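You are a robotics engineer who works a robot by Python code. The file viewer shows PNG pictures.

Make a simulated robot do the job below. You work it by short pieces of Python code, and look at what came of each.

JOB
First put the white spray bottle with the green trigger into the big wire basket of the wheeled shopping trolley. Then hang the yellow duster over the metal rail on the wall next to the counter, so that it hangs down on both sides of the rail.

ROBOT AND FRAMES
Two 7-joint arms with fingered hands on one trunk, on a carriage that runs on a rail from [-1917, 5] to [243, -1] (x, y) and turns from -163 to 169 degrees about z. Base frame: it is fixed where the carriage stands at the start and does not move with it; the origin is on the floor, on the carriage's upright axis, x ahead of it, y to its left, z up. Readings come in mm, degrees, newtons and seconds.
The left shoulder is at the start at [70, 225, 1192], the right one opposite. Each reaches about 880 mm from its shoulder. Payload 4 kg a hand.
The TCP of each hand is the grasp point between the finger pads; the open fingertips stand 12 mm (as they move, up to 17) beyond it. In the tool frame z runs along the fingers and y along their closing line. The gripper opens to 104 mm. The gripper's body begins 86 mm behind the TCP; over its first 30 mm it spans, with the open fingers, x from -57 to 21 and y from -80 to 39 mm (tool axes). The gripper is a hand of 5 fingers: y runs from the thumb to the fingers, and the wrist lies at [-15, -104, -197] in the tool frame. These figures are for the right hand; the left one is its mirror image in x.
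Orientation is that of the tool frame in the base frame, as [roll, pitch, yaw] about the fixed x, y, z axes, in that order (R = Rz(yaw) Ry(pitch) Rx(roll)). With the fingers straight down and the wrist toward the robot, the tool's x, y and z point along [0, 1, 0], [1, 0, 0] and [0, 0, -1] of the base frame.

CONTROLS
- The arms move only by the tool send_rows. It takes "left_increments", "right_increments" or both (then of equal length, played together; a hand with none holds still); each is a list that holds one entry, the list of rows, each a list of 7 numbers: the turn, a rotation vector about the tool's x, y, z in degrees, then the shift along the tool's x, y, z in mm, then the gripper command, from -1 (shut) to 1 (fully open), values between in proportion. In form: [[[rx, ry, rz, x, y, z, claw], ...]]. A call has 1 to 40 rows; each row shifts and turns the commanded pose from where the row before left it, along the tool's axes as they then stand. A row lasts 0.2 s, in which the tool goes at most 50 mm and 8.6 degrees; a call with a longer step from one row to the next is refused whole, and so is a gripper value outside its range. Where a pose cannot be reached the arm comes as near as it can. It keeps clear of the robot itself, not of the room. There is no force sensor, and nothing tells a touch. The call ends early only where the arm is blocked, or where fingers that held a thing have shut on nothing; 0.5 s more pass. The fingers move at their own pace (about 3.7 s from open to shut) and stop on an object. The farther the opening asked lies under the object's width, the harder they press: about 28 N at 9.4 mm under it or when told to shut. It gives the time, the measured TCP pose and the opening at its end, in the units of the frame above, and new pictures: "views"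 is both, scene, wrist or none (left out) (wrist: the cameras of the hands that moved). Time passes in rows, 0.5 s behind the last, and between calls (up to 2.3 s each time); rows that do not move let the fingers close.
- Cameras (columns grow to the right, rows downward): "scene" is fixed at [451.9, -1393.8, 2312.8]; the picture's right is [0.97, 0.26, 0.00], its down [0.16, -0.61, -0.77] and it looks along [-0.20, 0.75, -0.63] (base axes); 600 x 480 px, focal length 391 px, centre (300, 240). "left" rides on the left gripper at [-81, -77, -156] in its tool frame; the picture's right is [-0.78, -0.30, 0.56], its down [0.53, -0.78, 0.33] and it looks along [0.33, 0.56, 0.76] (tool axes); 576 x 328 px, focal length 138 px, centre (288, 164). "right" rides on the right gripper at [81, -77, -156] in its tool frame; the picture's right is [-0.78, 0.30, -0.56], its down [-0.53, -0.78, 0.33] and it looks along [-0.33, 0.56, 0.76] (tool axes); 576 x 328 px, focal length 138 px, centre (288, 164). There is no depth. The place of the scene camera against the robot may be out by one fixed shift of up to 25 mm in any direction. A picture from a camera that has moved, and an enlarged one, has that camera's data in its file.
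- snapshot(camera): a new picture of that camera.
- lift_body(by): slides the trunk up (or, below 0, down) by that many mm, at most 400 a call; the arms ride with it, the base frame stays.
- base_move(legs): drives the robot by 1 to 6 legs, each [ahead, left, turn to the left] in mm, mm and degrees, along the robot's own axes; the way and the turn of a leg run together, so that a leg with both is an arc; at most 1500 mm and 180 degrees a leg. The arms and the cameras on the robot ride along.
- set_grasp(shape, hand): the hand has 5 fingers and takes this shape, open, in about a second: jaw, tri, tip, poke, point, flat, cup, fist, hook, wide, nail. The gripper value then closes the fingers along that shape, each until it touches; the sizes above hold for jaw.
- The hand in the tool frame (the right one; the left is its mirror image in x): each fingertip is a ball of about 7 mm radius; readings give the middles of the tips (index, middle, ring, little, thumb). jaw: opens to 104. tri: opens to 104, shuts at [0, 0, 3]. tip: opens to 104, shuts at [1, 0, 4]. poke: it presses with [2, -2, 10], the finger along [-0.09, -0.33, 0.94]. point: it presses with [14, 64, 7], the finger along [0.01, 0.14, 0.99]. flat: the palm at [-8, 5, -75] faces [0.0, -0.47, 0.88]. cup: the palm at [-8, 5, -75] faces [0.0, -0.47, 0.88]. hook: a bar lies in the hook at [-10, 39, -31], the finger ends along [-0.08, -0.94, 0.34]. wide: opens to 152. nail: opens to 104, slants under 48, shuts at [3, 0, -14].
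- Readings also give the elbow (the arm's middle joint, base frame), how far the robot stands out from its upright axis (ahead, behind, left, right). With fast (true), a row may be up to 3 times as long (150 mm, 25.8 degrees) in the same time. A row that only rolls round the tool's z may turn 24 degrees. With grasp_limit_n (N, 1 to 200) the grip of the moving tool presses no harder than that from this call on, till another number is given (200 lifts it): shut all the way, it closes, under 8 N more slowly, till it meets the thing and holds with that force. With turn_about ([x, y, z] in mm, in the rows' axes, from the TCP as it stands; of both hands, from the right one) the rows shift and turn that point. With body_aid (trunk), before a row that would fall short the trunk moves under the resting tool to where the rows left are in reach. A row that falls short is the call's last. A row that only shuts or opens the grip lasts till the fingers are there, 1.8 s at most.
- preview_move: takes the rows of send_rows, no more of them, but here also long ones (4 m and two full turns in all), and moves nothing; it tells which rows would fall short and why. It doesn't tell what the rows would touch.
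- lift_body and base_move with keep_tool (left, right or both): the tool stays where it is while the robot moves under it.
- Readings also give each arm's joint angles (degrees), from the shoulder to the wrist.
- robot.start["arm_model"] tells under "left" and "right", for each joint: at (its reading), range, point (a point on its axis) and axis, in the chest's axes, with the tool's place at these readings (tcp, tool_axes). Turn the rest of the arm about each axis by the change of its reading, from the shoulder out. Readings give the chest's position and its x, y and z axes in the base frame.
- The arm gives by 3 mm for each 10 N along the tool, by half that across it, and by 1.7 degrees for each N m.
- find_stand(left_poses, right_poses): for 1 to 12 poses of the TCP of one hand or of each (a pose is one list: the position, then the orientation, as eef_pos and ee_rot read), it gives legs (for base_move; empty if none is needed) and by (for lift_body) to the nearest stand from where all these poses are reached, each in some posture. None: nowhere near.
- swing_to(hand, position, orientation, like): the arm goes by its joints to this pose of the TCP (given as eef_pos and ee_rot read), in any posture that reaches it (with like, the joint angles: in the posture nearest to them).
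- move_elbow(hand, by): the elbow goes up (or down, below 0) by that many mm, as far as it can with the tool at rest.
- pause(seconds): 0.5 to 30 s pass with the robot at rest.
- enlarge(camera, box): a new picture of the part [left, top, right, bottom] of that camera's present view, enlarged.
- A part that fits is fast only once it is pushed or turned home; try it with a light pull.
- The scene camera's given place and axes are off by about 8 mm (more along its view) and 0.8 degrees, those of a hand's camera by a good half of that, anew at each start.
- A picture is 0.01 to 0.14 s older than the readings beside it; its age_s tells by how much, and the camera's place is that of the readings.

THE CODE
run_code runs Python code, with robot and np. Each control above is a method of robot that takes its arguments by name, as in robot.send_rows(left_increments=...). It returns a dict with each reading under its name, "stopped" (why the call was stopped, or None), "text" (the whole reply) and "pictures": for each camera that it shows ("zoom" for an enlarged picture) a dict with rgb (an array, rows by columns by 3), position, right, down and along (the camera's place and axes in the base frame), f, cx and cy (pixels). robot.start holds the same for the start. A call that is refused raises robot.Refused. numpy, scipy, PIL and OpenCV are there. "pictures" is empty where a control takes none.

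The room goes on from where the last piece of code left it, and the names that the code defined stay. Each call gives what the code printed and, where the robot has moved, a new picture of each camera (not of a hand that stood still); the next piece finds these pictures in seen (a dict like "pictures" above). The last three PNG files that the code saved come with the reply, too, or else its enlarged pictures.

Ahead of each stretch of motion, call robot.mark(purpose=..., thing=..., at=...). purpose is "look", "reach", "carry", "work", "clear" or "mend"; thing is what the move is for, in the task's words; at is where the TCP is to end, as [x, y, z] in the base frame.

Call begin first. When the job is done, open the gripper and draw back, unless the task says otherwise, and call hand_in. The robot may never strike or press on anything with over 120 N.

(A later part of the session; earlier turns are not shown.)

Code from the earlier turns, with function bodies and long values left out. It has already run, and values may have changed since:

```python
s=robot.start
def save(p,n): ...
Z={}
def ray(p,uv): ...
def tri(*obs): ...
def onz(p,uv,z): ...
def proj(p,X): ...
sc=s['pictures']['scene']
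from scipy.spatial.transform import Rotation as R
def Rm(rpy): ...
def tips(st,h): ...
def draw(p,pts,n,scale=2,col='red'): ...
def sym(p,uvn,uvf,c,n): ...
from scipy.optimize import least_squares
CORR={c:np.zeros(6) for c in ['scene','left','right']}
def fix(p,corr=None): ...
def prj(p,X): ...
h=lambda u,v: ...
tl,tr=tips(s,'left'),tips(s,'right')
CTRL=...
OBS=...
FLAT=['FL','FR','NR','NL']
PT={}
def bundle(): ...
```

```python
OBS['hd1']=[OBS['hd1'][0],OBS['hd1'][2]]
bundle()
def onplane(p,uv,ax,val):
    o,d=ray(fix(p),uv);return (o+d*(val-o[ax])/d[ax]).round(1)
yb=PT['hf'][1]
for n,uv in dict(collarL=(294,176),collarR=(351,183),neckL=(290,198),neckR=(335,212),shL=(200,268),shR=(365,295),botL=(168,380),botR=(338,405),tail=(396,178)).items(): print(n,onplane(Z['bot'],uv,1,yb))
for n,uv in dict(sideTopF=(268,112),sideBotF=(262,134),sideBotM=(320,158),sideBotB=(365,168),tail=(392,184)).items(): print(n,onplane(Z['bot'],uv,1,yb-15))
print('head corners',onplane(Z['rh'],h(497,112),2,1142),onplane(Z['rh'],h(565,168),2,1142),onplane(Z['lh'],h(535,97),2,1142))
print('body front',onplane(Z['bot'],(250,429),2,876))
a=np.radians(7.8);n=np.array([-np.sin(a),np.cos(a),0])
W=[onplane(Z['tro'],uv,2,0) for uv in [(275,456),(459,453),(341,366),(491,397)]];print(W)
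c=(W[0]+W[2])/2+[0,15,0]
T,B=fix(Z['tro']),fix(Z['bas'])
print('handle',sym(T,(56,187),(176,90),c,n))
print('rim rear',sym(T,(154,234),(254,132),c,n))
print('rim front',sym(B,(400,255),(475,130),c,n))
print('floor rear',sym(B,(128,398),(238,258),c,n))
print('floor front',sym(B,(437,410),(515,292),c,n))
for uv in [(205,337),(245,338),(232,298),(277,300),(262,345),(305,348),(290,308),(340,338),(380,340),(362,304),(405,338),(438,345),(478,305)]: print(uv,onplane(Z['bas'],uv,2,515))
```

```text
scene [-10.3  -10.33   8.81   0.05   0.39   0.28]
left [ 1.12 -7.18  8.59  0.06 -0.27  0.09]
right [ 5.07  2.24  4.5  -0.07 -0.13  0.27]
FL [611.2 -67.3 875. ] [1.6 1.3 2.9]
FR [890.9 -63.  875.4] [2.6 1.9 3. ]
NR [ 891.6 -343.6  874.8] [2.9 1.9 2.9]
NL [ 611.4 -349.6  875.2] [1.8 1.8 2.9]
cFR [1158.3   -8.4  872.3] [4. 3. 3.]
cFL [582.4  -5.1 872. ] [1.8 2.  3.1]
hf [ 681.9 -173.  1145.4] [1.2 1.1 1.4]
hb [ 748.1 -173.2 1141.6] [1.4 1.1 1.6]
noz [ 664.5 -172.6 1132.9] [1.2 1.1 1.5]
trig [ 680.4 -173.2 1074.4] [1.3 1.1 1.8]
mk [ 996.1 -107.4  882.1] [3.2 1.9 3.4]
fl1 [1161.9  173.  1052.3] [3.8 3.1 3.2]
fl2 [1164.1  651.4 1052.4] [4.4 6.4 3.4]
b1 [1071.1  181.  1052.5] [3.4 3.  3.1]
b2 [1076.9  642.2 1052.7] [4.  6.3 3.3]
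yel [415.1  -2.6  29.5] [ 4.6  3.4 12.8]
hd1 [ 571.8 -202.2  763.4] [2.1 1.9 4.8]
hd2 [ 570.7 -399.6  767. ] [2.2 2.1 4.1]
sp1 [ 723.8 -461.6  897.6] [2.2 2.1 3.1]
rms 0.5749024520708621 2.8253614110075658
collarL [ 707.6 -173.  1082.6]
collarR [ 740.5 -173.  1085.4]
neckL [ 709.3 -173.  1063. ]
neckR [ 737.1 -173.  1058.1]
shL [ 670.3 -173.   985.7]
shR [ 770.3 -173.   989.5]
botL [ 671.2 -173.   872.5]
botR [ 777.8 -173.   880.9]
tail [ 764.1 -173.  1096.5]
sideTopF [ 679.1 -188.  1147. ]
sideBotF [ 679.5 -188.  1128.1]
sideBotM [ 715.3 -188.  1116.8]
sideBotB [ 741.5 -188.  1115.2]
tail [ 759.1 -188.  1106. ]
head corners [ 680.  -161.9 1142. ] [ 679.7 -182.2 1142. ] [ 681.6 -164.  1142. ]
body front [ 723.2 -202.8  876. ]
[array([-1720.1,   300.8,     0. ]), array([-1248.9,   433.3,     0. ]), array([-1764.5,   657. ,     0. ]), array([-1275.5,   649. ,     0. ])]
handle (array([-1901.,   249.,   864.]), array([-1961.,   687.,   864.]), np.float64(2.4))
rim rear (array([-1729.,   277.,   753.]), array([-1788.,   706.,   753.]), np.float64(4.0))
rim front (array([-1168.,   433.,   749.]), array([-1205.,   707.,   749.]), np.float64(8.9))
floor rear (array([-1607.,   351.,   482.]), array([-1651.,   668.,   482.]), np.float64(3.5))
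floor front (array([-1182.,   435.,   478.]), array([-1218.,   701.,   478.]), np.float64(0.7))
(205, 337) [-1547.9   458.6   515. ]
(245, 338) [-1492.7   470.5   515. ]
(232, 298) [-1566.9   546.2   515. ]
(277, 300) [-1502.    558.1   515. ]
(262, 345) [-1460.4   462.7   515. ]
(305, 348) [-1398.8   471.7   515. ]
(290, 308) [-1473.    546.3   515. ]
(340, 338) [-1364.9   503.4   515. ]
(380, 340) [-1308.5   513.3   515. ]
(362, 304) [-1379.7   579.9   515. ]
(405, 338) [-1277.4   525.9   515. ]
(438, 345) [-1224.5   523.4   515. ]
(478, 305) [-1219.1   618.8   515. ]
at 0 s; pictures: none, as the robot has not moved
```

```python
b0=onplane(Z['shelf'],(335,412),2,0);print('base corner',b0)
for uv in [(343,103),(337,190),(374,52),(368,133)]: print(uv,onplane(Z['shelf'],uv,0,b0[0]))
print(onplane(sc,(315,48),0,b0[0]),onplane(sc,(28,239),2,0))
for uv in [(230,247),(225,322),(150,385)]: print(uv,onplane(Z['shelf'],uv,1,735))
for uv in [(15,183),(65,270),(5,92)]: print(uv,onplane(Z['tro'],uv,1,735))
AM=s['arm_model']
def fk(hn,q):
    m=AM[hn];Rr=np.eye(3);t=np.zeros(3);pts=[]
    for i in range(7):
        p=np.array(m['point'][i]);ax=np.array(m['axis'][i]);ax=ax/np.linalg.norm(ax)
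        pts.append(Rr@p+t)
        Ri=R.from_rotvec(ax*np.radians(q[i]-m['at'][i])).as_matrix()
        t=Rr@(p-Ri@p)+t;Rr=Rr@Ri
    return Rr@np.array(m['tcp'])+t,Rr@np.array(m['tool_axes']).T,np.array(pts)
def ik(hn,P,Rt,q0,chest=(0,0,1191.5),head=0,w=0.02):
    Rb=R.from_euler('z',head,degrees=True).as_matrix();Pl=Rb.T@(np.array(P)-chest);Rl=Rb.T@Rt
    rg=np.array(AM[hn]['range']);q0=np.clip(q0,rg[:,0]+2.1,rg[:,1]-2.1)
    def f(q):
        p,r,_=fk(hn,q);return np.concatenate([p-Pl,5*np.degrees(R.from_matrix(Rl.T@r).as_rotvec()),w*(q-q0)])
    o=least_squares(f,q0,bounds=(rg[:,0]+2,rg[:,1]-2));pts=fk(hn,o.x)[2]@Rb.T+chest
    return o.x.round(1),round(np.linalg.norm(o.fun[:6]),1),pts[3].round(),pts[5].round()
def ori(az,tilt=0,side=0):
    # az: direction of tool y in the base; tilt: fingers lean toward tool y; side: turn about tool y
    return Rm([180,0,90+az])@R.from_euler('x',-tilt,degrees=True).as_matrix()@R.from_euler('y',side,degrees=True).as_matrix()
print(ori(0,30).round(2),ori(90,0,-20).round(2))
for bx,cz in [(200,1191),(200,1300),(200,1400),(100,1300),(0,1191),(0,1300)]:
  for sd in [0,-25,-45]:
    print(bx,cz,sd,ik('right',[724,-173,1128],ori(90,0,sd),np.array(s['right_joint angles']),(bx,0,cz)))
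```

```text
base corner [-24.7 739.5   0. ]
(343, 103) [ -24.7  751.  1434.4]
(337, 190) [ -24.7  688.2 1152.7]
(374, 52) [ -24.7 1286.  1425.5]
(368, 133) [ -24.7 1241.5 1117.7]
[ -24.7  730.2 1809.2] [-2733.4   736.3     0. ]
(230, 247) [-457.   735.   820.2]
(225, 322) [-512.3  735.   430.9]
(150, 385) [-938.1  735.   -49.5]
(15, 183) [-2748.6   735.    423.4]
(65, 270) [-2746.9   735.    105. ]
(5, 92) [-2597.    735.    741.9]
[[ 0.    0.87  0.5 ]
 [ 1.   -0.   -0.  ]
 [ 0.    0.5  -0.87]] [[-0.94  0.    0.34]
 [ 0.    1.    0.  ]
 [-0.34  0.   -0.94]]
200 1191 0 (array([  68.9,   28.8,  -25.9,  114.9,  -86.8,  113. , -170. ]), np.float64(167.1), array([ 558., -381., 1099.]), array([ 618., -211., 1364.]))
200 1191 -25 (array([ 147.5,   44.2, -145. ,  129. , -112.3,   17. , -170. ]), np.float64(101.7), array([ 419., -454., 1395.]), array([ 584., -217., 1255.]))
200 1191 -45 (array([ 147.2,   51.9, -145. ,  131.2, -131.1,   17.4, -170. ]), np.float64(47.9), array([ 402., -485., 1366.]), array([ 574., -242., 1248.]))
200 1300 0 (array([ 131.4,   40.3, -145. ,  124.5, -104.5,   15.2, -170. ]), np.float64(141.5), array([ 481., -436., 1464.]), array([ 612., -209., 1280.]))
200 1300 -25 (array([ 131.6,   46.9, -145. ,  125.5, -125.4,   14.1, -170. ]), np.float64(67.0), array([ 461., -465., 1448.]), array([ 608., -235., 1280.]))
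200 1300 -45 (array([ 130.8,   56.9, -145. ,  128.3, -146.4,   13.7, -170. ]), np.float64(13.4), array([ 429., -503., 1415.]), array([ 590., -268., 1270.]))
200 1400 0 (array([ 116.9,   40. , -145. ,  117.7, -115. ,   10.8, -170. ]), np.float64(116.1), array([ 516., -435., 1506.]), array([ 631., -222., 1296.]))
200 1400 -25 (array([ 116.7,   47.6, -145. ,  118. , -136.5,    7.8, -170. ]), np.float64(36.5), array([ 490., -468., 1492.]), array([ 628., -257., 1294.]))
200 1400 -45 (array([ 105.1,   60.9, -132.5,  122.9, -161.4,   14.1, -170. ]), np.float64(0.0), array([ 446., -515., 1433.]), array([ 595., -277., 1278.]))
100 1300 0 (array([ 125.8,   35.1, -145. ,  110.5, -106.9,    8.4, -170. ]), np.float64(170.5), array([ 410., -411., 1453.]), array([ 578., -214., 1264.]))
100 1300 -25 (array([ 125.2,   39.5, -145. ,  108.3, -126.1,    3.6, -170. ]), np.float64(84.1), array([ 400., -432., 1442.]), array([ 587., -243., 1263.]))
100 1300 -45 (array([ 125.9,   44.4, -145. ,  107.8, -141.2,    0.4, -170. ]), np.float64(13.2), array([ 383., -455., 1434.]), array([ 588., -272., 1268.]))
0 1191 0 (array([ 131.3,   30.2, -145. ,  100.3, -101.2,    5.2, -170. ]), np.float64(229.9), array([ 306., -386., 1376.]), array([ 523., -209., 1220.]))
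0 1191 -25 (array([ 118.9,   25. , -145. ,   55.9, -162. ,  -51.4, -118.9]), np.float64(82.6), array([ 352., -358., 1328.]), array([ 662., -309., 1261.]))
0 1191 -45 (array([ 127.7,   32.6, -145. ,   81.1, -162. ,  -21.3, -137.5]), np.float64(35.2), array([ 312., -398., 1357.]), array([ 591., -284., 1249.]))
0 1300 0 (array([ 119.7,   30. , -145. ,   95.7, -108.8,    1.5, -170. ]), np.float64(201.8), array([ 339., -385., 1435.]), array([ 540., -220., 1247.]))
0 1300 -25 (array([ 112.4,   27.2, -145. ,   64.7, -162. ,  -37.9, -127.7]), np.float64(60.9), array([ 361., -370., 1402.]), array([ 644., -297., 1270.]))
0 1300 -45 (array([ 118.6,   31.8, -145. ,   81.2, -162. ,  -16.6, -142.6]), np.float64(3.8), array([ 337., -395., 1427.]), array([ 594., -278., 1275.]))
at 0 s; pictures: none, as the robot has not moved
```

```python
ql=np.array(s['left_joint angles'])
for bx,cz in [(240,1191),(200,1191),(200,1260),(160,1191),(160,1260),(160,1320),(100,1260)]:
  for sd in [0,15,30]:
    print(bx,cz,sd,ik('left',[724,-173,1128],ori(-90,0,sd),ql,(bx,0,cz)),ik('left',[724,-173,1190],ori(-90,0,sd),ql,(bx,0,cz))[:2])
print(ori(-90,0,15).round(2))
q1=ik('left',[724,-173,1128],ori(-90,0,0),ql,(200,0,1260))[0]
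for bx,cz in [(-1700,1191),(-1700,1260),(-1600,1260),(-1750,1100)]:
    print(bx,cz,ik('left',[-1300,465,733],ori(-80),q1,(bx,0,cz)),ik('left',[-1300,465,1100],ori(-80),q1,(bx,0,cz)))
```

```text
240 1191 0 (array([ 75.6,  -9.2, -44. ,  78.4,  71.3, -95.9, -15.3]), np.float64(0.0), array([ 636.,  157., 1122.]), array([ 739.,  -69., 1325.])) (array([  83. ,  -12.1,  -39.4,   72.6,   73.1, -100. ,  -14.9]), np.float64(0.0))
240 1191 15 (array([ 77.1,  -4.6, -51.3,  89.8,  65.1, -89.7, -13.9]), np.float64(0.0), array([ 642.,  182., 1128.]), array([ 687.,  -69., 1322.])) (array([ 83.8,  -7.8, -46.1,  84.4,  67.7, -94.5, -14.4]), np.float64(0.0))
240 1191 30 (array([ 79.9,  -0.3, -59.6, 100. ,  56.7, -83.4, -10.8]), np.float64(0.0), array([ 646.,  206., 1141.]), array([ 638.,  -69., 1306.])) (array([ 85.6,  -3.5, -53.6,  95.2,  60.6, -88.5, -12.7]), np.float64(0.0))
200 1191 0 (array([ 77.9, -10.8, -42.2,  68.1,  70.5, -94.9, -22.9]), np.float64(0.0), array([ 597.,  148., 1136.]), array([ 739.,  -69., 1325.])) (array([ 85.7, -13.5, -37.9,  61.7,  71.9, -98.7, -22.9]), np.float64(0.0))
200 1191 15 (array([ 78. ,  -5.7, -49.7,  81.3,  65.1, -88.1, -21. ]), np.float64(0.0), array([ 602.,  176., 1133.]), array([ 687.,  -69., 1322.])) (array([ 84.8,  -8.7, -44.9,  75.7,  67.2, -92.6, -21.6]), np.float64(0.0))
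200 1191 30 (array([ 79.7,  -0.7, -58.2,  92.6,  57.4, -80.8, -17.6]), np.float64(0.0), array([ 606.,  204., 1140.]), array([ 638.,  -69., 1306.])) (array([ 85.5,  -3.8, -52.6,  87.8,  60.6, -85.9, -19.4]), np.float64(0.0))
200 1260 0 (array([ 70.5,  -8. , -46.7,  72.1,  68.6, -89.8, -24.4]), np.float64(0.0), array([ 590.,  163., 1161.]), array([ 739.,  -69., 1325.])) (array([ 77.1, -10.5, -42.6,  68.6,  70.3, -94.4, -23. ]), np.float64(0.0))
200 1260 15 (array([ 71.3,  -2.6, -55.1,  84.9,  62.4, -82.1, -21.3]), np.float64(0.0), array([ 595.,  193., 1162.]), array([ 687.,  -69., 1322.])) (array([ 77.3,  -5.4, -50.3,  81.8,  64.8, -87.5, -21. ]), np.float64(0.0))
200 1260 30 (array([ 74.1,   2.4, -64.7,  95.6,  53.2, -74.1, -16. ]), np.float64(0.0), array([ 600.,  221., 1175.]), array([ 638.,  -69., 1306.])) (array([ 79.1,  -0.4, -58.8,  93. ,  57. , -80.1, -17.4]), np.float64(0.0))
160 1191 0 (array([ 81.4, -13.3, -39.9,  55.5,  69.5, -93.4, -31.4]), np.float64(0.0), array([ 557.,  134., 1157.]), array([ 739.,  -69., 1325.])) (array([ 89.8, -15.9, -35.8,  47.9,  70.4, -96.7, -32.1]), np.float64(0.0))
160 1191 15 (array([ 79.5,  -7.6, -47.9,  71.5,  65. , -86.4, -28.4]), np.float64(0.0), array([ 562.,  166., 1143.]), array([ 687.,  -69., 1322.])) (array([ 86.6, -10.4, -43.4,  65.5,  66.6, -90.6, -29.2]), np.float64(0.0))
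160 1191 30 (array([ 79.8,  -1.9, -56.5,  84.4,  58.1, -78.3, -24.6]), np.float64(0.0), array([ 566.,  197., 1142.]), array([ 638.,  -69., 1306.])) (array([ 85.9,  -4.9, -51.4,  79.5,  60.8, -83.3, -26.3]), np.float64(0.0))
160 1260 0 (array([ 73.6, -10.8, -44.1,  60.2,  68. , -88.8, -32.4]), np.float64(0.0), array([ 552.,  148., 1180.]), array([ 739.,  -69., 1325.])) (array([ 80.5, -13. , -40.3,  56.1,  69.3, -93. , -31.4]), np.float64(0.0))
160 1260 15 (array([ 72.6,  -4.7, -52.7,  75.3,  62.8, -80.8, -28.7]), np.float64(0.0), array([ 556.,  181., 1170.]), array([ 687.,  -69., 1322.])) (array([ 78.7,  -7.3, -48.3,  72. ,  64.8, -85.9, -28.4]), np.float64(0.0))
160 1260 30 (array([ 74.1,   1. , -62.5,  87.4,  54.7, -71.8, -23.2]), np.float64(0.0), array([ 560.,  214., 1176.]), array([ 638.,  -69., 1306.])) (array([ 79.2,  -1.6, -57.1,  84.8,  57.8, -77.7, -24.4]), np.float64(0.0))
160 1320 0 (array([ 67.7,  -9.2, -47.3,  61.5,  66.6, -84.2, -34.6]), np.float64(0.0), array([ 543.,  156., 1206.]), array([ 739.,  -69., 1325.])) (array([ 73.8, -10.9, -44. ,  60.1,  68.1, -89. , -32.4]), np.float64(0.0))
160 1320 15 (array([ 67.3,  -2.8, -56.8,  76.4,  60.9, -75.3, -29.8]), np.float64(0.0), array([ 547.,  192., 1199.]), array([ 687.,  -69., 1322.])) (array([ 72.8,  -4.8, -52.6,  75.2,  62.9, -81. , -28.7]), np.float64(0.0))
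160 1320 30 (array([ 69.8,   3.1, -67.8,  87.9,  51.6, -65.5, -22.3]), np.float64(0.0), array([ 552.,  225., 1210.]), array([ 638.,  -69., 1306.])) (array([ 74.3,   1. , -62.3,  87.3,  54.8, -72. , -23.2]), np.float64(0.0))
100 1260 0 (array([ 82.2, -17.8, -37.8,  33.5,  66.1, -85.6, -48.3]), np.float64(0.0), array([ 489.,  110., 1232.]), array([ 739.,  -69., 1325.])) (array([ 91.2, -20.3, -33.7,  25.3,  66.6, -88.5, -49.3]), np.float64(0.1))
100 1260 15 (array([ 76. ,  -9.6, -48.3,  57.4,  63.1, -78.4, -41.1]), np.float64(0.0), array([ 496.,  154., 1193.]), array([ 687.,  -69., 1322.])) (array([ 82.7, -11.8, -44.5,  53.3,  64.3, -82.9, -41. ]), np.float64(0.0))
100 1260 30 (array([ 74.9,  -2.6, -58.6,  72.9,  56.9, -68.8, -34.9]), np.float64(0.0), array([ 500.,  192., 1182.]), array([ 638.,  -69., 1306.])) (array([ 80.4,  -5. , -53.9,  70.1,  58.9, -74.3, -35.8]), np.float64(0.0))
[[ 0.97  0.    0.26]
 [ 0.   -1.   -0.  ]
 [ 0.26  0.   -0.97]]
-1700 1191 (array([  1.2,  44. ,  11. ,  76.8,  79.5, -93.5, -96.1]), np.float64(0.0), array([-1605.,   464.,   950.]), array([-1303.,   570.,   930.])) (array([  28.6,   72.5,    7.4,   92.1,  112.6, -113. ,  -59.7]), np.float64(0.0), array([-1565.,   550.,  1113.]), array([-1303.,   570.,  1297.]))
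-1700 1260 (array([   4.3,   45.5,   -1.9,   64.9,   84.5,  -82.6, -104.2]), np.float64(0.0), array([-1592.,   467.,  1023.]), array([-1303.,   570.,   930.])) (array([  15.8,   64.1,   17.6,   94.7,  103.7, -113. ,  -64.1]), np.float64(0.0), array([-1573.,   533.,  1127.]), array([-1303.,   570.,  1297.]))
-1600 1260 (array([ -15.6,   36.1,   22.6,   80.8,   75.2,  -91.1, -106.4]), np.float64(0.0), array([-1585.,   432.,   995.]), array([-1303.,   570.,   930.])) (array([ 83.8, 109.2, -79.2, 109.3, 129.9, -87. , -79.3]), np.float64(0.0), array([-1623.,   552.,  1274.]), array([-1303.,   570.,  1297.]))
-1750 1100 (array([  13.7,   48. ,    7.4,   77.9,   81.9, -100.9,  -86.8]), np.float64(0.0), array([-1608.,   479.,   886.]), array([-1303.,   570.,   930.])) (array([  91. ,   72.9,  -54. ,   75.1,  119.6, -113. ,  -60.7]), np.float64(0.0), array([-1565.,   545.,  1114.]), array([-1303.,   570.,  1297.]))
at 0 s; pictures: none, as the robot has not moved
```

```python
from scipy.interpolate import PchipInterpolator
from scipy.spatial.transform import Slerp
ST=dict(s)
def upd(r):
    for k,v in r.items():
        if k not in('pictures','text'): ST[k]=v
    return r
def pose(hn): return np.array(ST[hn+'_eef_pos'],float),Rm(ST[hn+'_ee_rot'])
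def show(*hs):
    print('stopped',ST.get('stopped'),'t',ST['time_s'],'base',ST['robot x, y, heading'],'chest',ST['chest position'])
    for hn in hs or ('left',): print(hn,ST[hn+'_eef_pos'],ST[hn+'_ee_rot'],'w',ST[hn+'_grip_width'],'q',ST[hn+'_joint angles'],'el',ST[hn+'_elbow'],'tips',ST[hn+'_fingertips'])
def path(hn,wps,n=None,v=35,w=6.5,start=None):
    P0,R0=start or pose(hn);Ps=[P0];Rs=[R0]
    for P,Rr in wps: Ps.append(np.array(P,float));Rs.append(Rs[-1] if Rr is None else Rr)
    d=[max(np.linalg.norm(Ps[i+1]-Ps[i])/v,np.degrees(R.from_matrix(Rs[i].T@Rs[i+1]).magnitude())/w,1e-3) for i in range(len(wps))]
    u=np.concatenate([[0],np.cumsum(d)]);n=n or int(np.ceil(u[-1]))+2
    sp=np.ones(n)
    if n>=5: sp[[0,-1]]=.3;sp[[1,-2]]=.72
    elif n>=3: sp[[0,-1]]=.5
    t=np.minimum(np.cumsum(sp)/sp.sum()*u[-1],u[-1])
    return [(P0,R0)]+list(zip(PchipInterpolator(u,np.array(Ps))(t),Slerp(u,R.from_matrix(Rs))(t).as_matrix()))
def torows(ps,g):
    gs=np.broadcast_to(g,(len(ps)-1,));rows=[]
    for (Pa,Ra),(Pb,Rb),gg in zip(ps[:-1],ps[1:],gs):
        rows.append([float(x) for x in (*np.degrees(R.from_matrix(Ra.T@Rb).as_rotvec()),*(Ra.T@(Pb-Pa)),gg)])
    return rows
def go(hn,wps,g,prev=False,**k):
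    kk={a:k.pop(a) for a in list(k) if a in('n','v','w','start')}
    rows=torows(path(hn,wps,**kk),g)
    if prev: print(len(rows),robot.preview_move(**{hn+'_increments':[rows]})['text']);return
    r=upd(robot.send_rows(**{hn+'_increments':[rows]},**k));show(hn);return r
def zoom(n,cam,box,pts=(),scale=2):
    p=robot.enlarge(camera=cam,box=box)['pictures']['zoom'];p['cam']=cam;Z[n]=p;draw(fix(p),pts,n+'.png',scale);return p
def snap(n,cam,pts=(),scale=2):
    p=robot.snapshot(camera=cam)['pictures'][cam];p['cam']=cam;Z[n]=p;draw(fix(p),pts,n+'.png',scale);return p
RB=ori(-90,0,10)
robot.mark(purpose='reach',thing='white spray bottle',at=[722,-173,1132])
upd(robot.base_move(legs=[[170,0,0]]));show('left','right')
wps=[([760,-40,1195],ori(-55,0,6)),([716,-173,1185],RB)]
go('left',wps,1,prev=True)
```

```text
stopped None t 2.2 base [173.2, -5.1, 0.1] chest [170.4, -0.7, 1192.1]
left [786.4, 86.3, 1144.7] [-180.0, 0.0, 89.9] w 103.6 q [78.9, 19.2, -46.9, 93.4, 43.7, -108.6, 48.3] el [562.5, 323.3, 1142.0] tips [[-6.3, 58.0, 3.2], [10.4, 58.4, 3.6], [28.2, 60.4, -0.2], [42.9, 56.8, -19.3], [-0.4, -59.0, 1.6]]
right [684.7, -356.7, 1193.0] [-180.0, 0.1, 89.9] w 103.6 q [76.2, 63.2, -34.4, 108.5, -107.3, 103.6, -147.4] el [404.9, -526.2, 1167.9] tips [[6.2, 57.9, 3.0], [-11.3, 59.6, 4.1], [-28.0, 59.2, -0.4], [-43.1, 56.8, -18.8], [0.3, -58.9, 2.5]]
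16 every row is in reach
left fingertips at the last pose, as now bent (base frame): [[712.0, -231.0, 1181.0], [729.0, -232.0, 1183.0], [745.0, -233.0, 1190.0], [757.0, -230.0, 1212.0], [718.0, -114.0, 1184.0]]
at 2 s; pictures: scene, right, left
```

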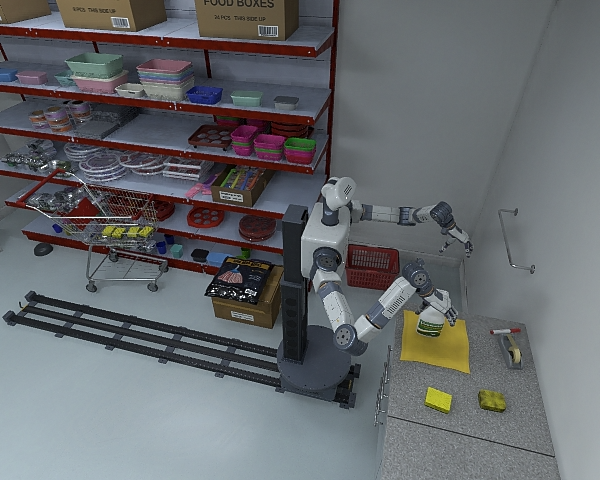

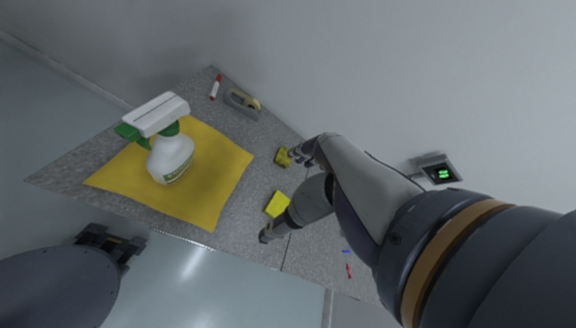

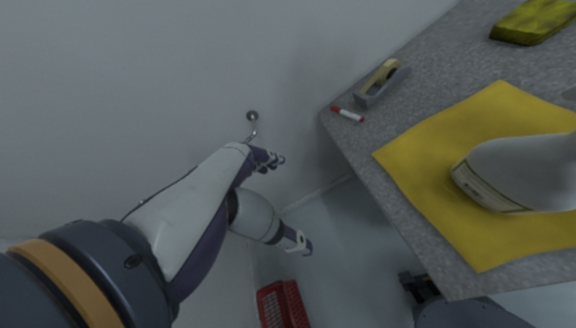

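```python
pp=[PT[k] for k in ['FL','FR','NR','NL','hf','hb','cFR','cFL','fl1']]
zoom('r2','right',[60,60,290,240],pp)
zoom('l2','left',[235,70,530,310],pp)
zoom('l2b','left',[225,90,345,160],pp)
print([ (proj(fix(Z['r2']),p)*2).tolist() for p in pp]);print([ (proj(fix(Z['l2']),p)*2).tolist() for p in pp])
```

```text
[[233.4, 454.2], [586.0, 175.8], [863.0, 351.6], [711.0, 633.4], [416.0, 227.6], [577.2, 128.8], [708.8, 14.8], [13.4, 445.4], [510.0, -386.8]]
[[886.4, 556.8], [594.2, 229.4], [941.6, 29.4], [1831.6, 350.2], [2966.8, 83.4], [1473.2, -81.0], [444.6, 118.4], [811.4, 636.6], [269.0, 124.4]]
at 2 s; pictures: r2.png, l2.png, l2b.png
```

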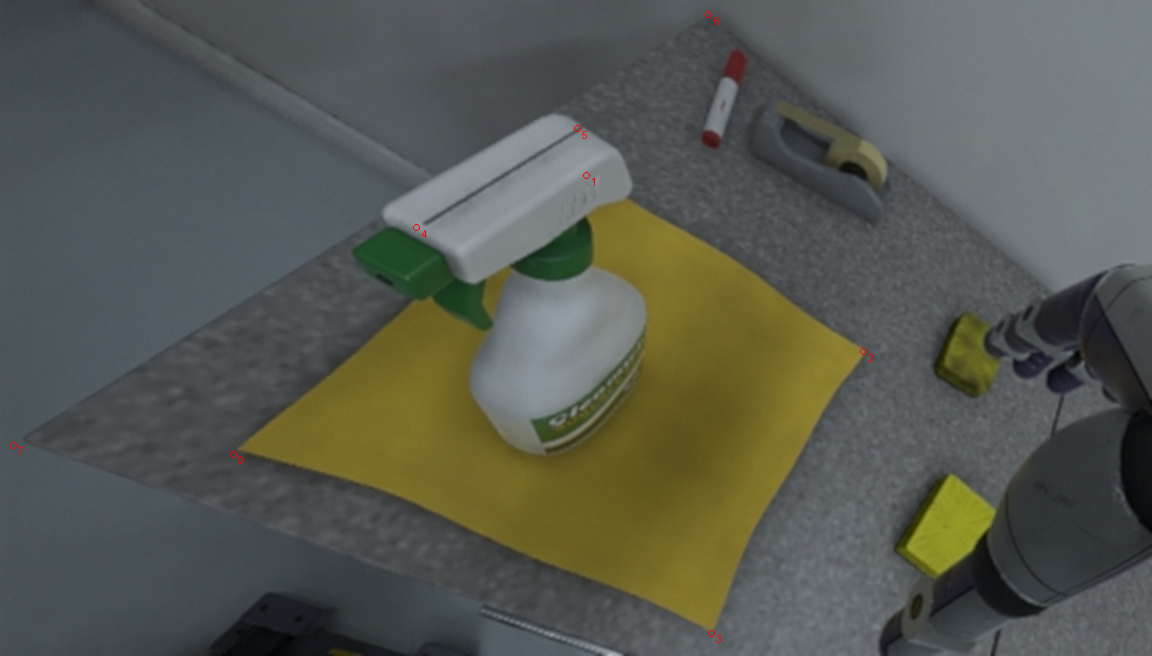

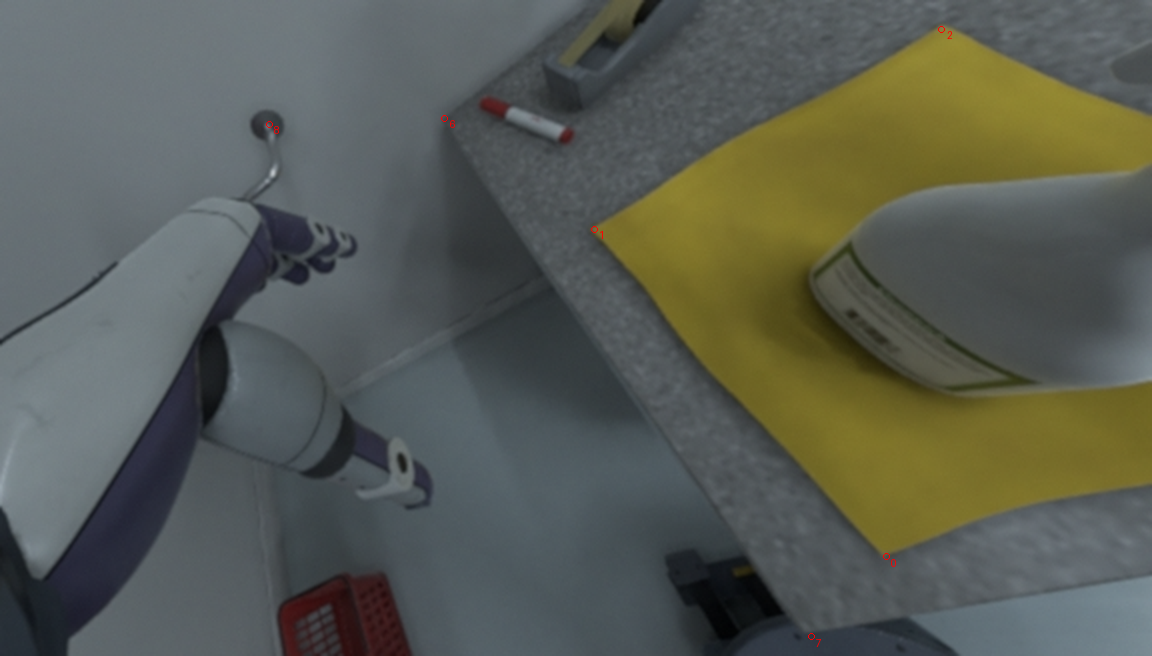

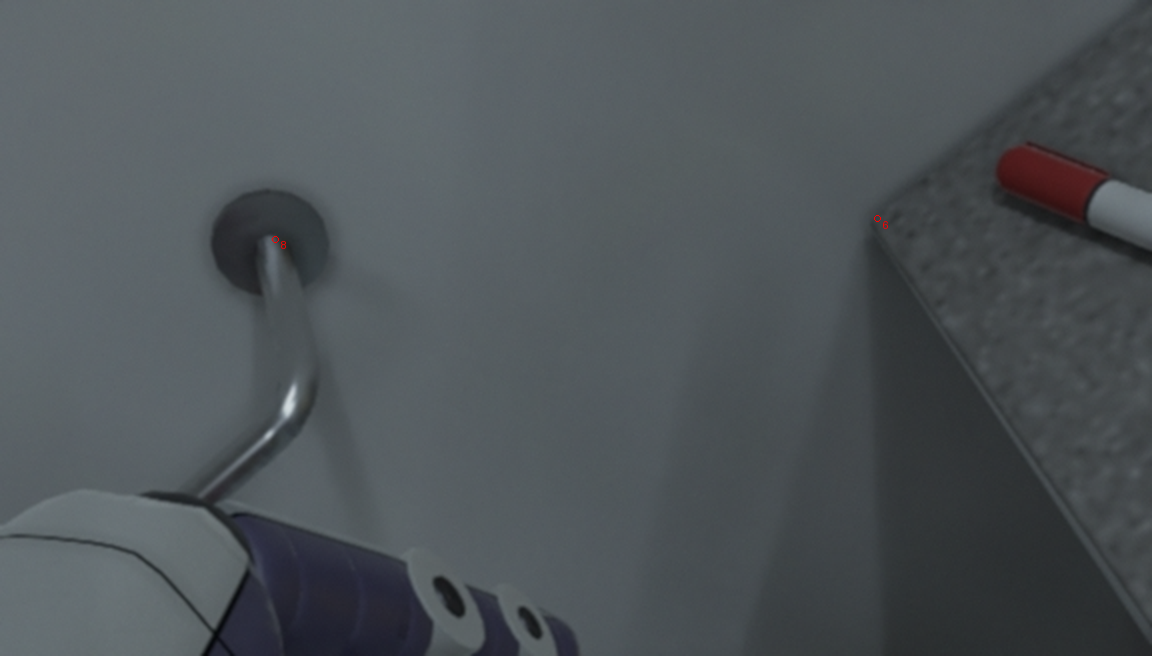

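```python
for k,uv in dict(FL=(238,450),NR=(863,352),NL=(712,631),hf=(424,224),hb=(579,128),cFL=(22,441),mk=(710,141)).items(): OBS[k].append((Z['r2'],h(*uv)))
for k,uv in dict(FL=(885,554),FR=(593,230),NR=(942,25),cFL=(809,634)).items(): OBS[k].append((Z['l2'],h(*uv)))
for k,uv in dict(fl1=(269,243),b1=(293,405),cFR=(872,218)).items(): OBS[k].append((Z['l2b'],h(*uv)))
bundle()
ps=path('left',wps);n=len(ps)-1
r=go('left',wps,np.linspace(1,0.4,n))
```

```text
scene [-13.24 -17.21  -4.07  -0.16   0.37   0.26]
left [ 0.8  -6.97 10.78  0.03 -0.32  0.11]
right [ 4.57  2.56  3.35 -0.1   0.01  0.19]
FL [612.8 -66.3 871. ] [1.2 1.  1.7]
FR [893.9 -61.1 871.1] [1.7 1.3 2. ]
NR [ 895.2 -345.3  871.3] [1.7 1.4 1.9]
NL [ 612.3 -350.9  871.1] [1.2 1.2 1.9]
cFR [1164.5   -5.7  867.9] [2.7 1.8 2.1]
cFL [583.9  -3.4 867.2] [1.2 1.  1.9]
hf [ 683.5 -172.1 1143.4] [0.9 0.8 1.2]
hb [ 749.6 -172.1 1139.7] [1.  0.8 1.2]
noz [ 665.8 -171.5 1131. ] [1.  0.9 1.3]
trig [ 681.8 -172.3 1072.1] [1.  0.9 1.5]
mk [1000.7 -106.4  878.1] [2.2 1.4 2.5]
fl1 [1167.   177.  1049.8] [2.9 2.2 2.4]
fl2 [1167.9  655.9 1050.3] [4.  5.3 2.6]
b1 [1075.7  184.3 1050.4] [2.6 2.2 2.4]
b2 [1080.   646.4 1050.5] [3.7 5.3 2.7]
yel [414.6  -0.9  11. ] [3.4 3.2 9.7]
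hd1 [ 572.4 -202.4  757.7] [1.7 1.8 3.9]
hd2 [ 571.3 -401.7  762.1] [1.7 1.8 3.3]
sp1 [ 725.8 -463.9  894.5] [1.7 1.7 2.6]
rms 0.6480085110647433 2.6475991274578567
stopped None t 5.8 base [173.3, -5.1, 0.1] chest [172.3, -1.1, 1192.1]
left [716.3, -172.4, 1184.7] [-179.8, -9.9, 0.1] w 74.2 q [94.2, -3.6, -59.4, 66.6, 86.2, -81.8, -23.3] el [581.0, 185.7, 1226.9] tips [[-6.1, 43.4, 3.6], [10.5, 42.6, 4.2], [26.4, 43.9, 0.2], [42.2, 44.6, -13.8], [-0.3, -43.3, 2.7]]
at 6 s; pictures: scene, left
```

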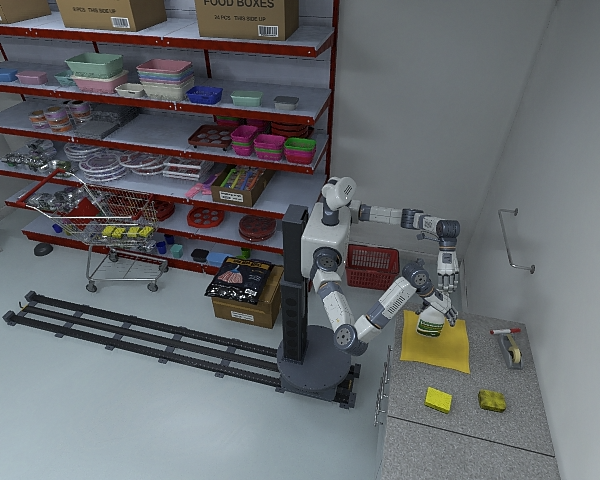

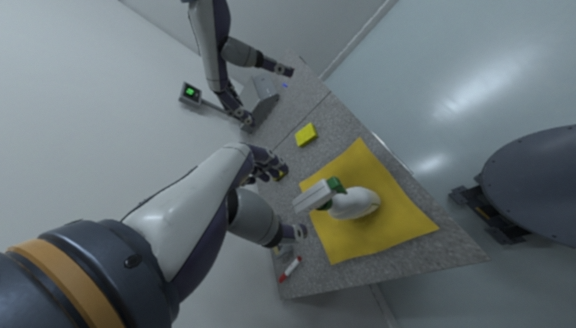

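```python
pp=[PT[k] for k in ['FL','FR','NR','NL','hf','hb','noz']]+[[724,-159,1124],[724,-185,1124]]+list(tips(ST,'left'))
zoom('l3','left',[240,130,450,275],pp)
zoom('r3','right',[90,50,230,190],pp)
```

```text
at 6 s; pictures: l3.png, r3.png
```

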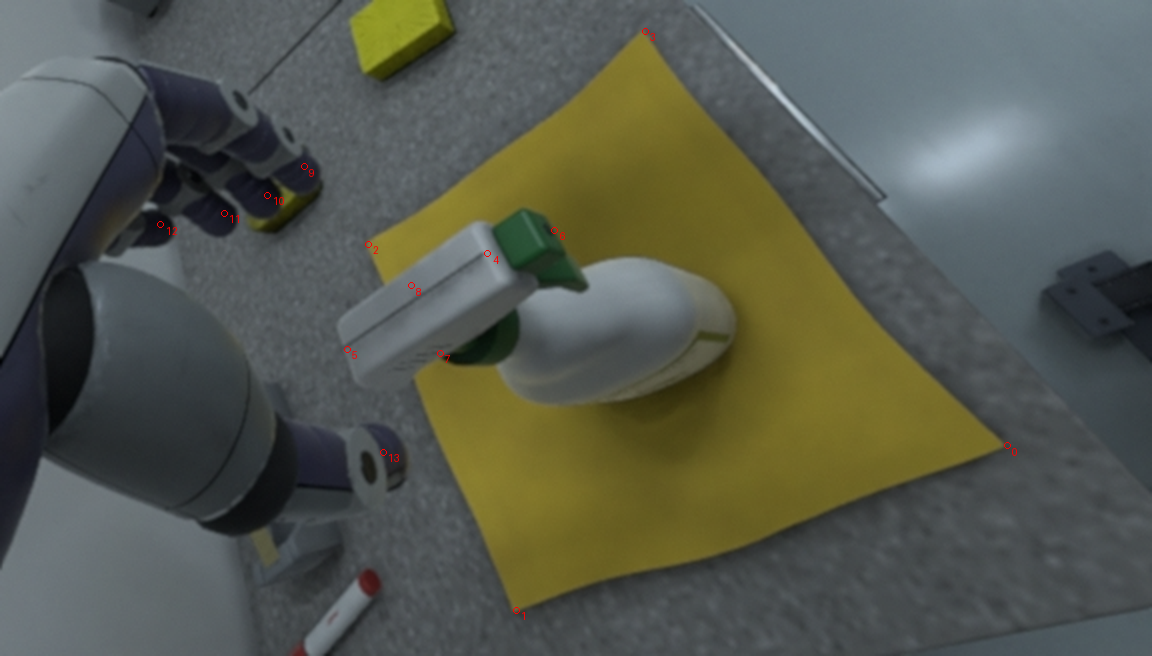

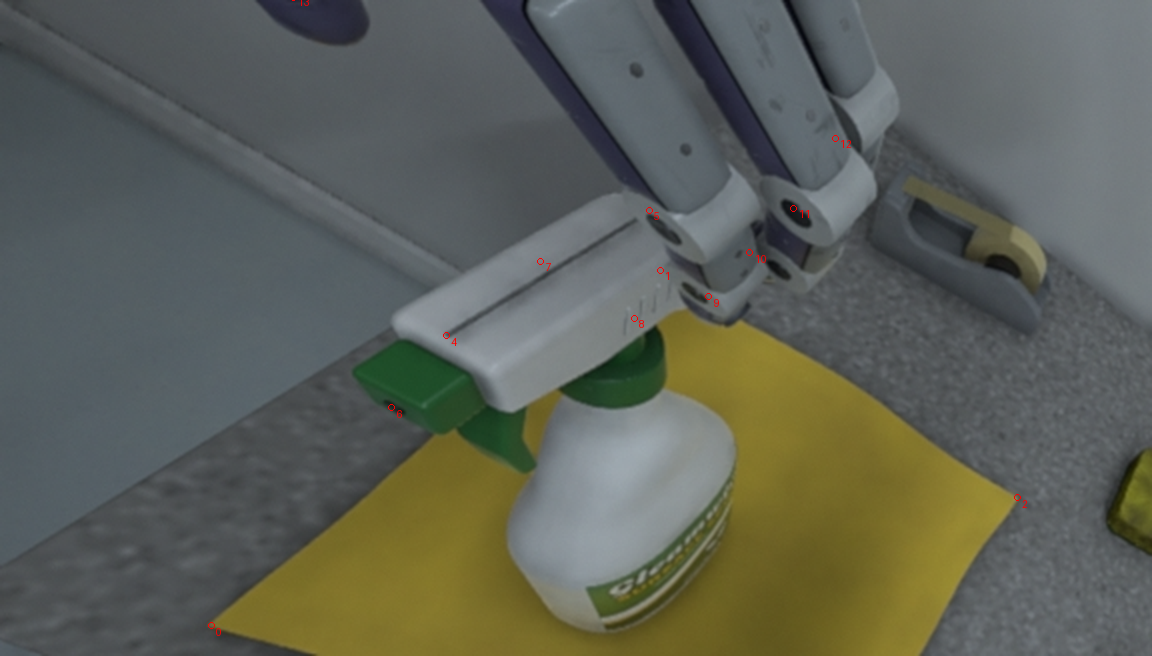

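```python
for k,uv in dict(FL=(1008,447),FR=(514,611),NR=(369,246),NL=(645,32),hf=(484,253),hb=(345,346)).items(): OBS[k].append((Z['l3'],h(*uv)))
rows=torows(path('left',[([722.5,-172.3,1127.5],RB)],n=5),[.3,.2,.1,0,-.1])+[[0,0,0,0,0,0,-1]]*2
r=upd(robot.send_rows(left_increments=[rows]));show()
pp=[PT[k] for k in ['hf','hb','noz']]+list(tips(ST,'left'))
zoom('l4','left',[240,130,450,275],pp)
zoom('r4','right',[90,50,230,190],pp)
```

```text
stopped None t 9.3 base [173.4, -5.1, 0.1] chest [170.8, -0.9, 1190.3]
left [723.5, -172.8, 1126.9] [179.8, -9.9, 0.1] w 16.4 q [91.4, 0.0, -67.1, 70.6, 88.3, -73.9, -23.4] el [582.2, 204.4, 1205.3] tips [[-7.2, 15.9, 4.0], [10.3, 15.7, 4.1], [27.3, 15.9, 0.1], [42.2, 11.7, -11.7], [-1.4, -17.1, 1.1]]
at 9 s; pictures: scene, left, l4.png, r4.png
```

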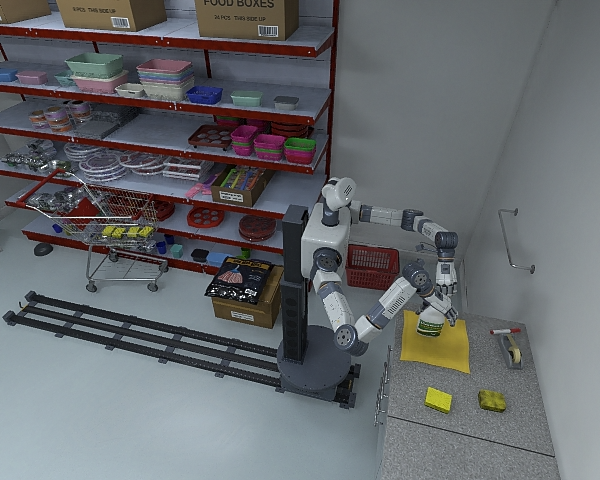

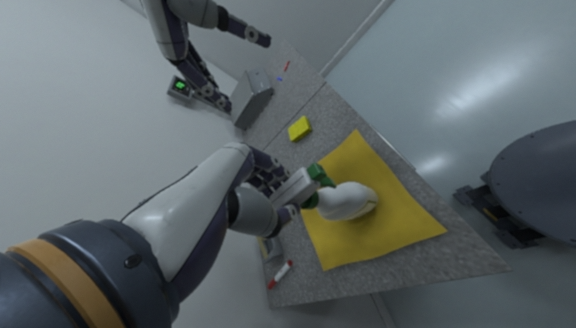

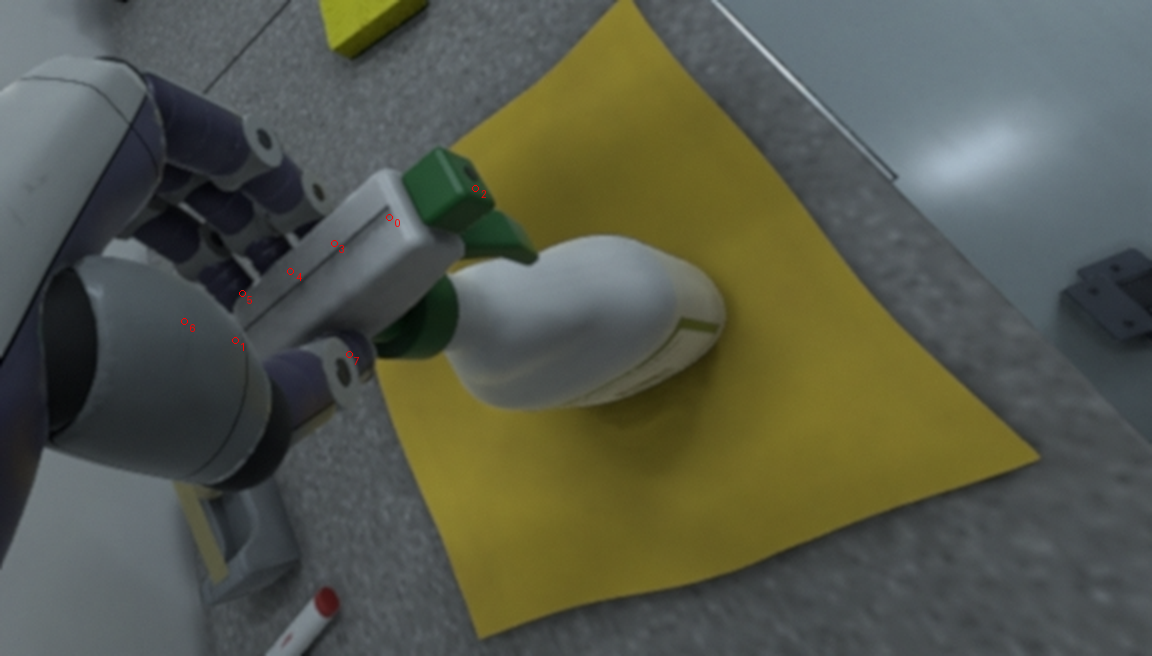

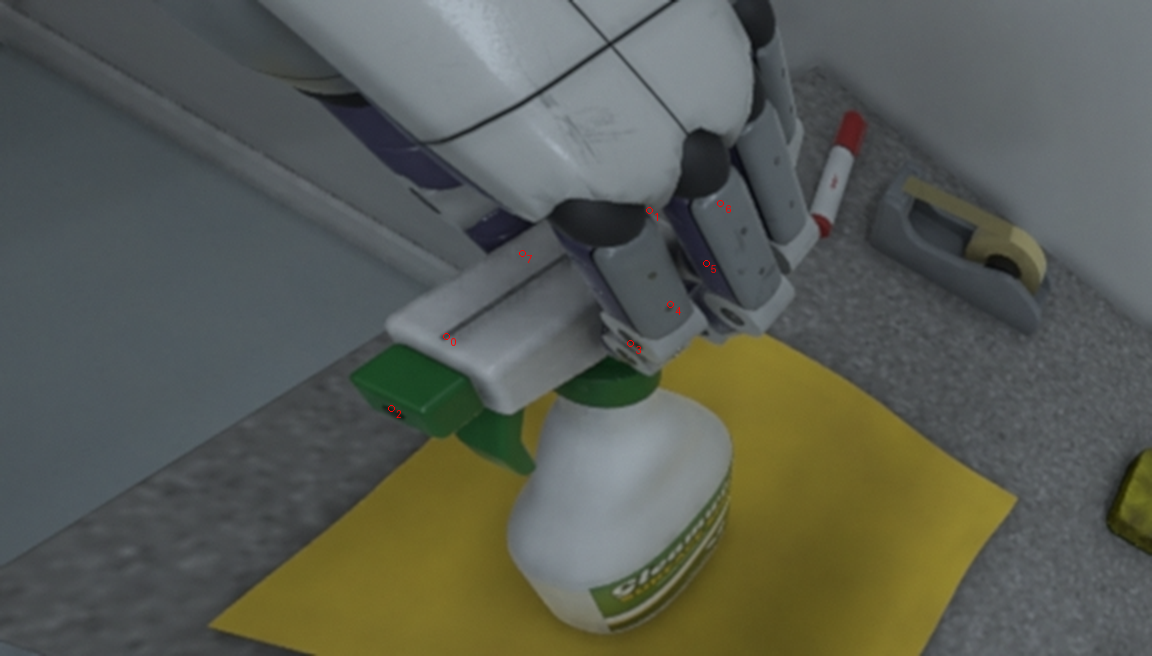

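```python
G0=pose('left')
robot.mark(purpose='carry',thing='white spray bottle',at=[-1300,465,740])
r=go('left',[([722,-171,1172],RB)],-1,n=5)
def carried(X):
    P,Rr=pose('left');return P+Rr@G0[1].T@(np.array(X)-G0[0])
pp=[carried(PT[k]) for k in ['hf','hb','noz']]+list(tips(ST,'left'))
zoom('l5','left',[240,130,450,275],pp)
zoom('r5','right',[90,50,230,190],pp)
```

```text
stopped None t 11.5 base [173.4, -5.1, 0.1] chest [172.8, -1.6, 1188.6]
left [721.1, -170.3, 1171.8] [179.9, -10.3, 0.0] w 15.3 q [95.6, -1.3, -64.4, 67.8, 90.1, -77.6, -23.5] el [578.5, 198.6, 1231.6] tips [[-8.2, 17.3, 3.8], [10.0, 16.6, 3.6], [27.2, 15.3, -0.4], [42.2, 11.7, -11.7], [-2.3, -17.3, 3.4]]
at 11 s; pictures: scene, left, l5.png, r5.png
```

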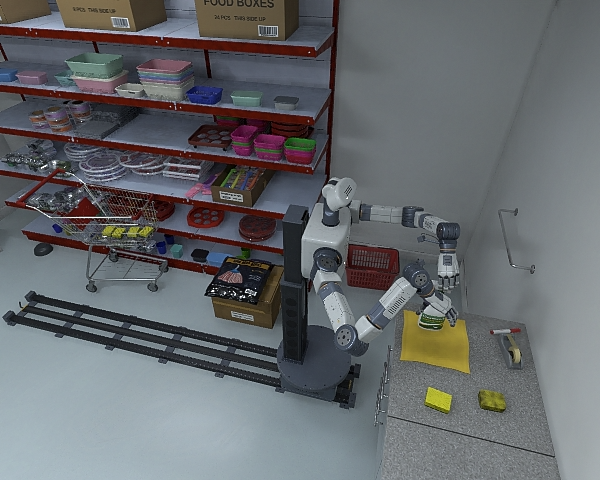

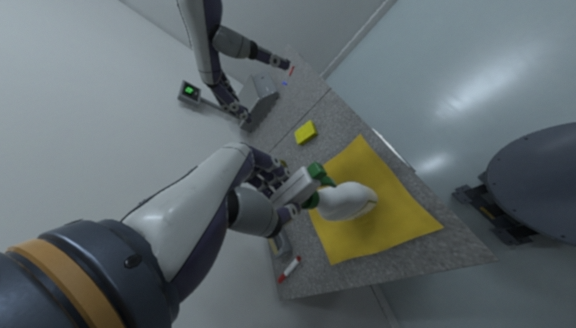

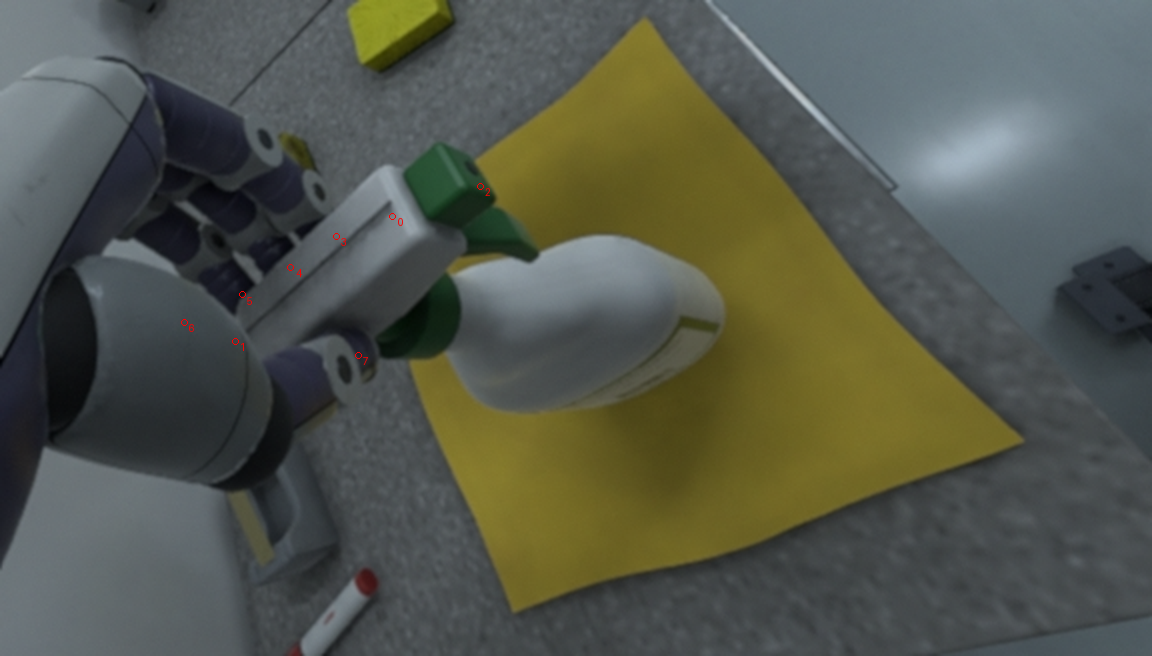

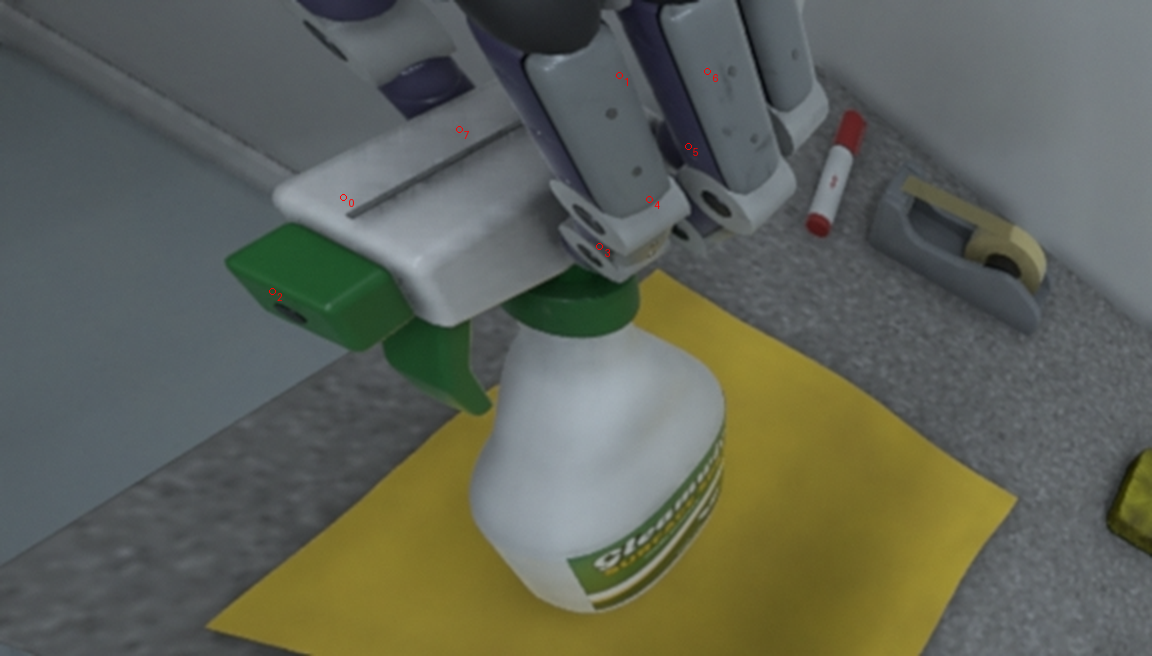

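```python
upd(robot.base_move(legs=[[-976,0,0],[-976,0,0]]));show('left','right')
pp=[carried(PT[k]) for k in ['hf','hb','noz']]+list(tips(ST,'left'))
zoom('l6','left',[240,130,450,275],pp)
zoom('bas2','scene',[85,200,160,260])
```

```text
stopped None t 21.8 base [-1768.1, 2.4, -2.1] chest [-1766.7, 4.0, 1190.5]
left [-1223.4, -181.9, 1171.2] [179.8, -10.3, -1.6] w 15.3 q [95.6, -1.3, -64.4, 67.7, 90.1, -77.6, -23.5] el [-1354.2, 190.9, 1234.1] tips [[-5.9, 16.8, 3.7], [10.3, 14.9, 4.2], [27.5, 15.8, 0.0], [42.2, 11.7, -11.7], [-0.2, -17.0, 3.0]]
right [-1265.1, -367.4, 1190.4] [-179.9, 0.1, 88.2] w 103.6 q [76.5, 63.1, -34.4, 108.3, -107.3, 103.8, -147.4] el [-1552.3, -525.1, 1166.9] tips [[6.2, 57.9, 3.0], [-11.3, 59.6, 4.1], [-28.0, 59.2, -0.4], [-43.1, 56.8, -18.8], [0.3, -58.9, 2.5]]
at 22 s; pictures: scene, right, left, l6.png, bas2.png
```

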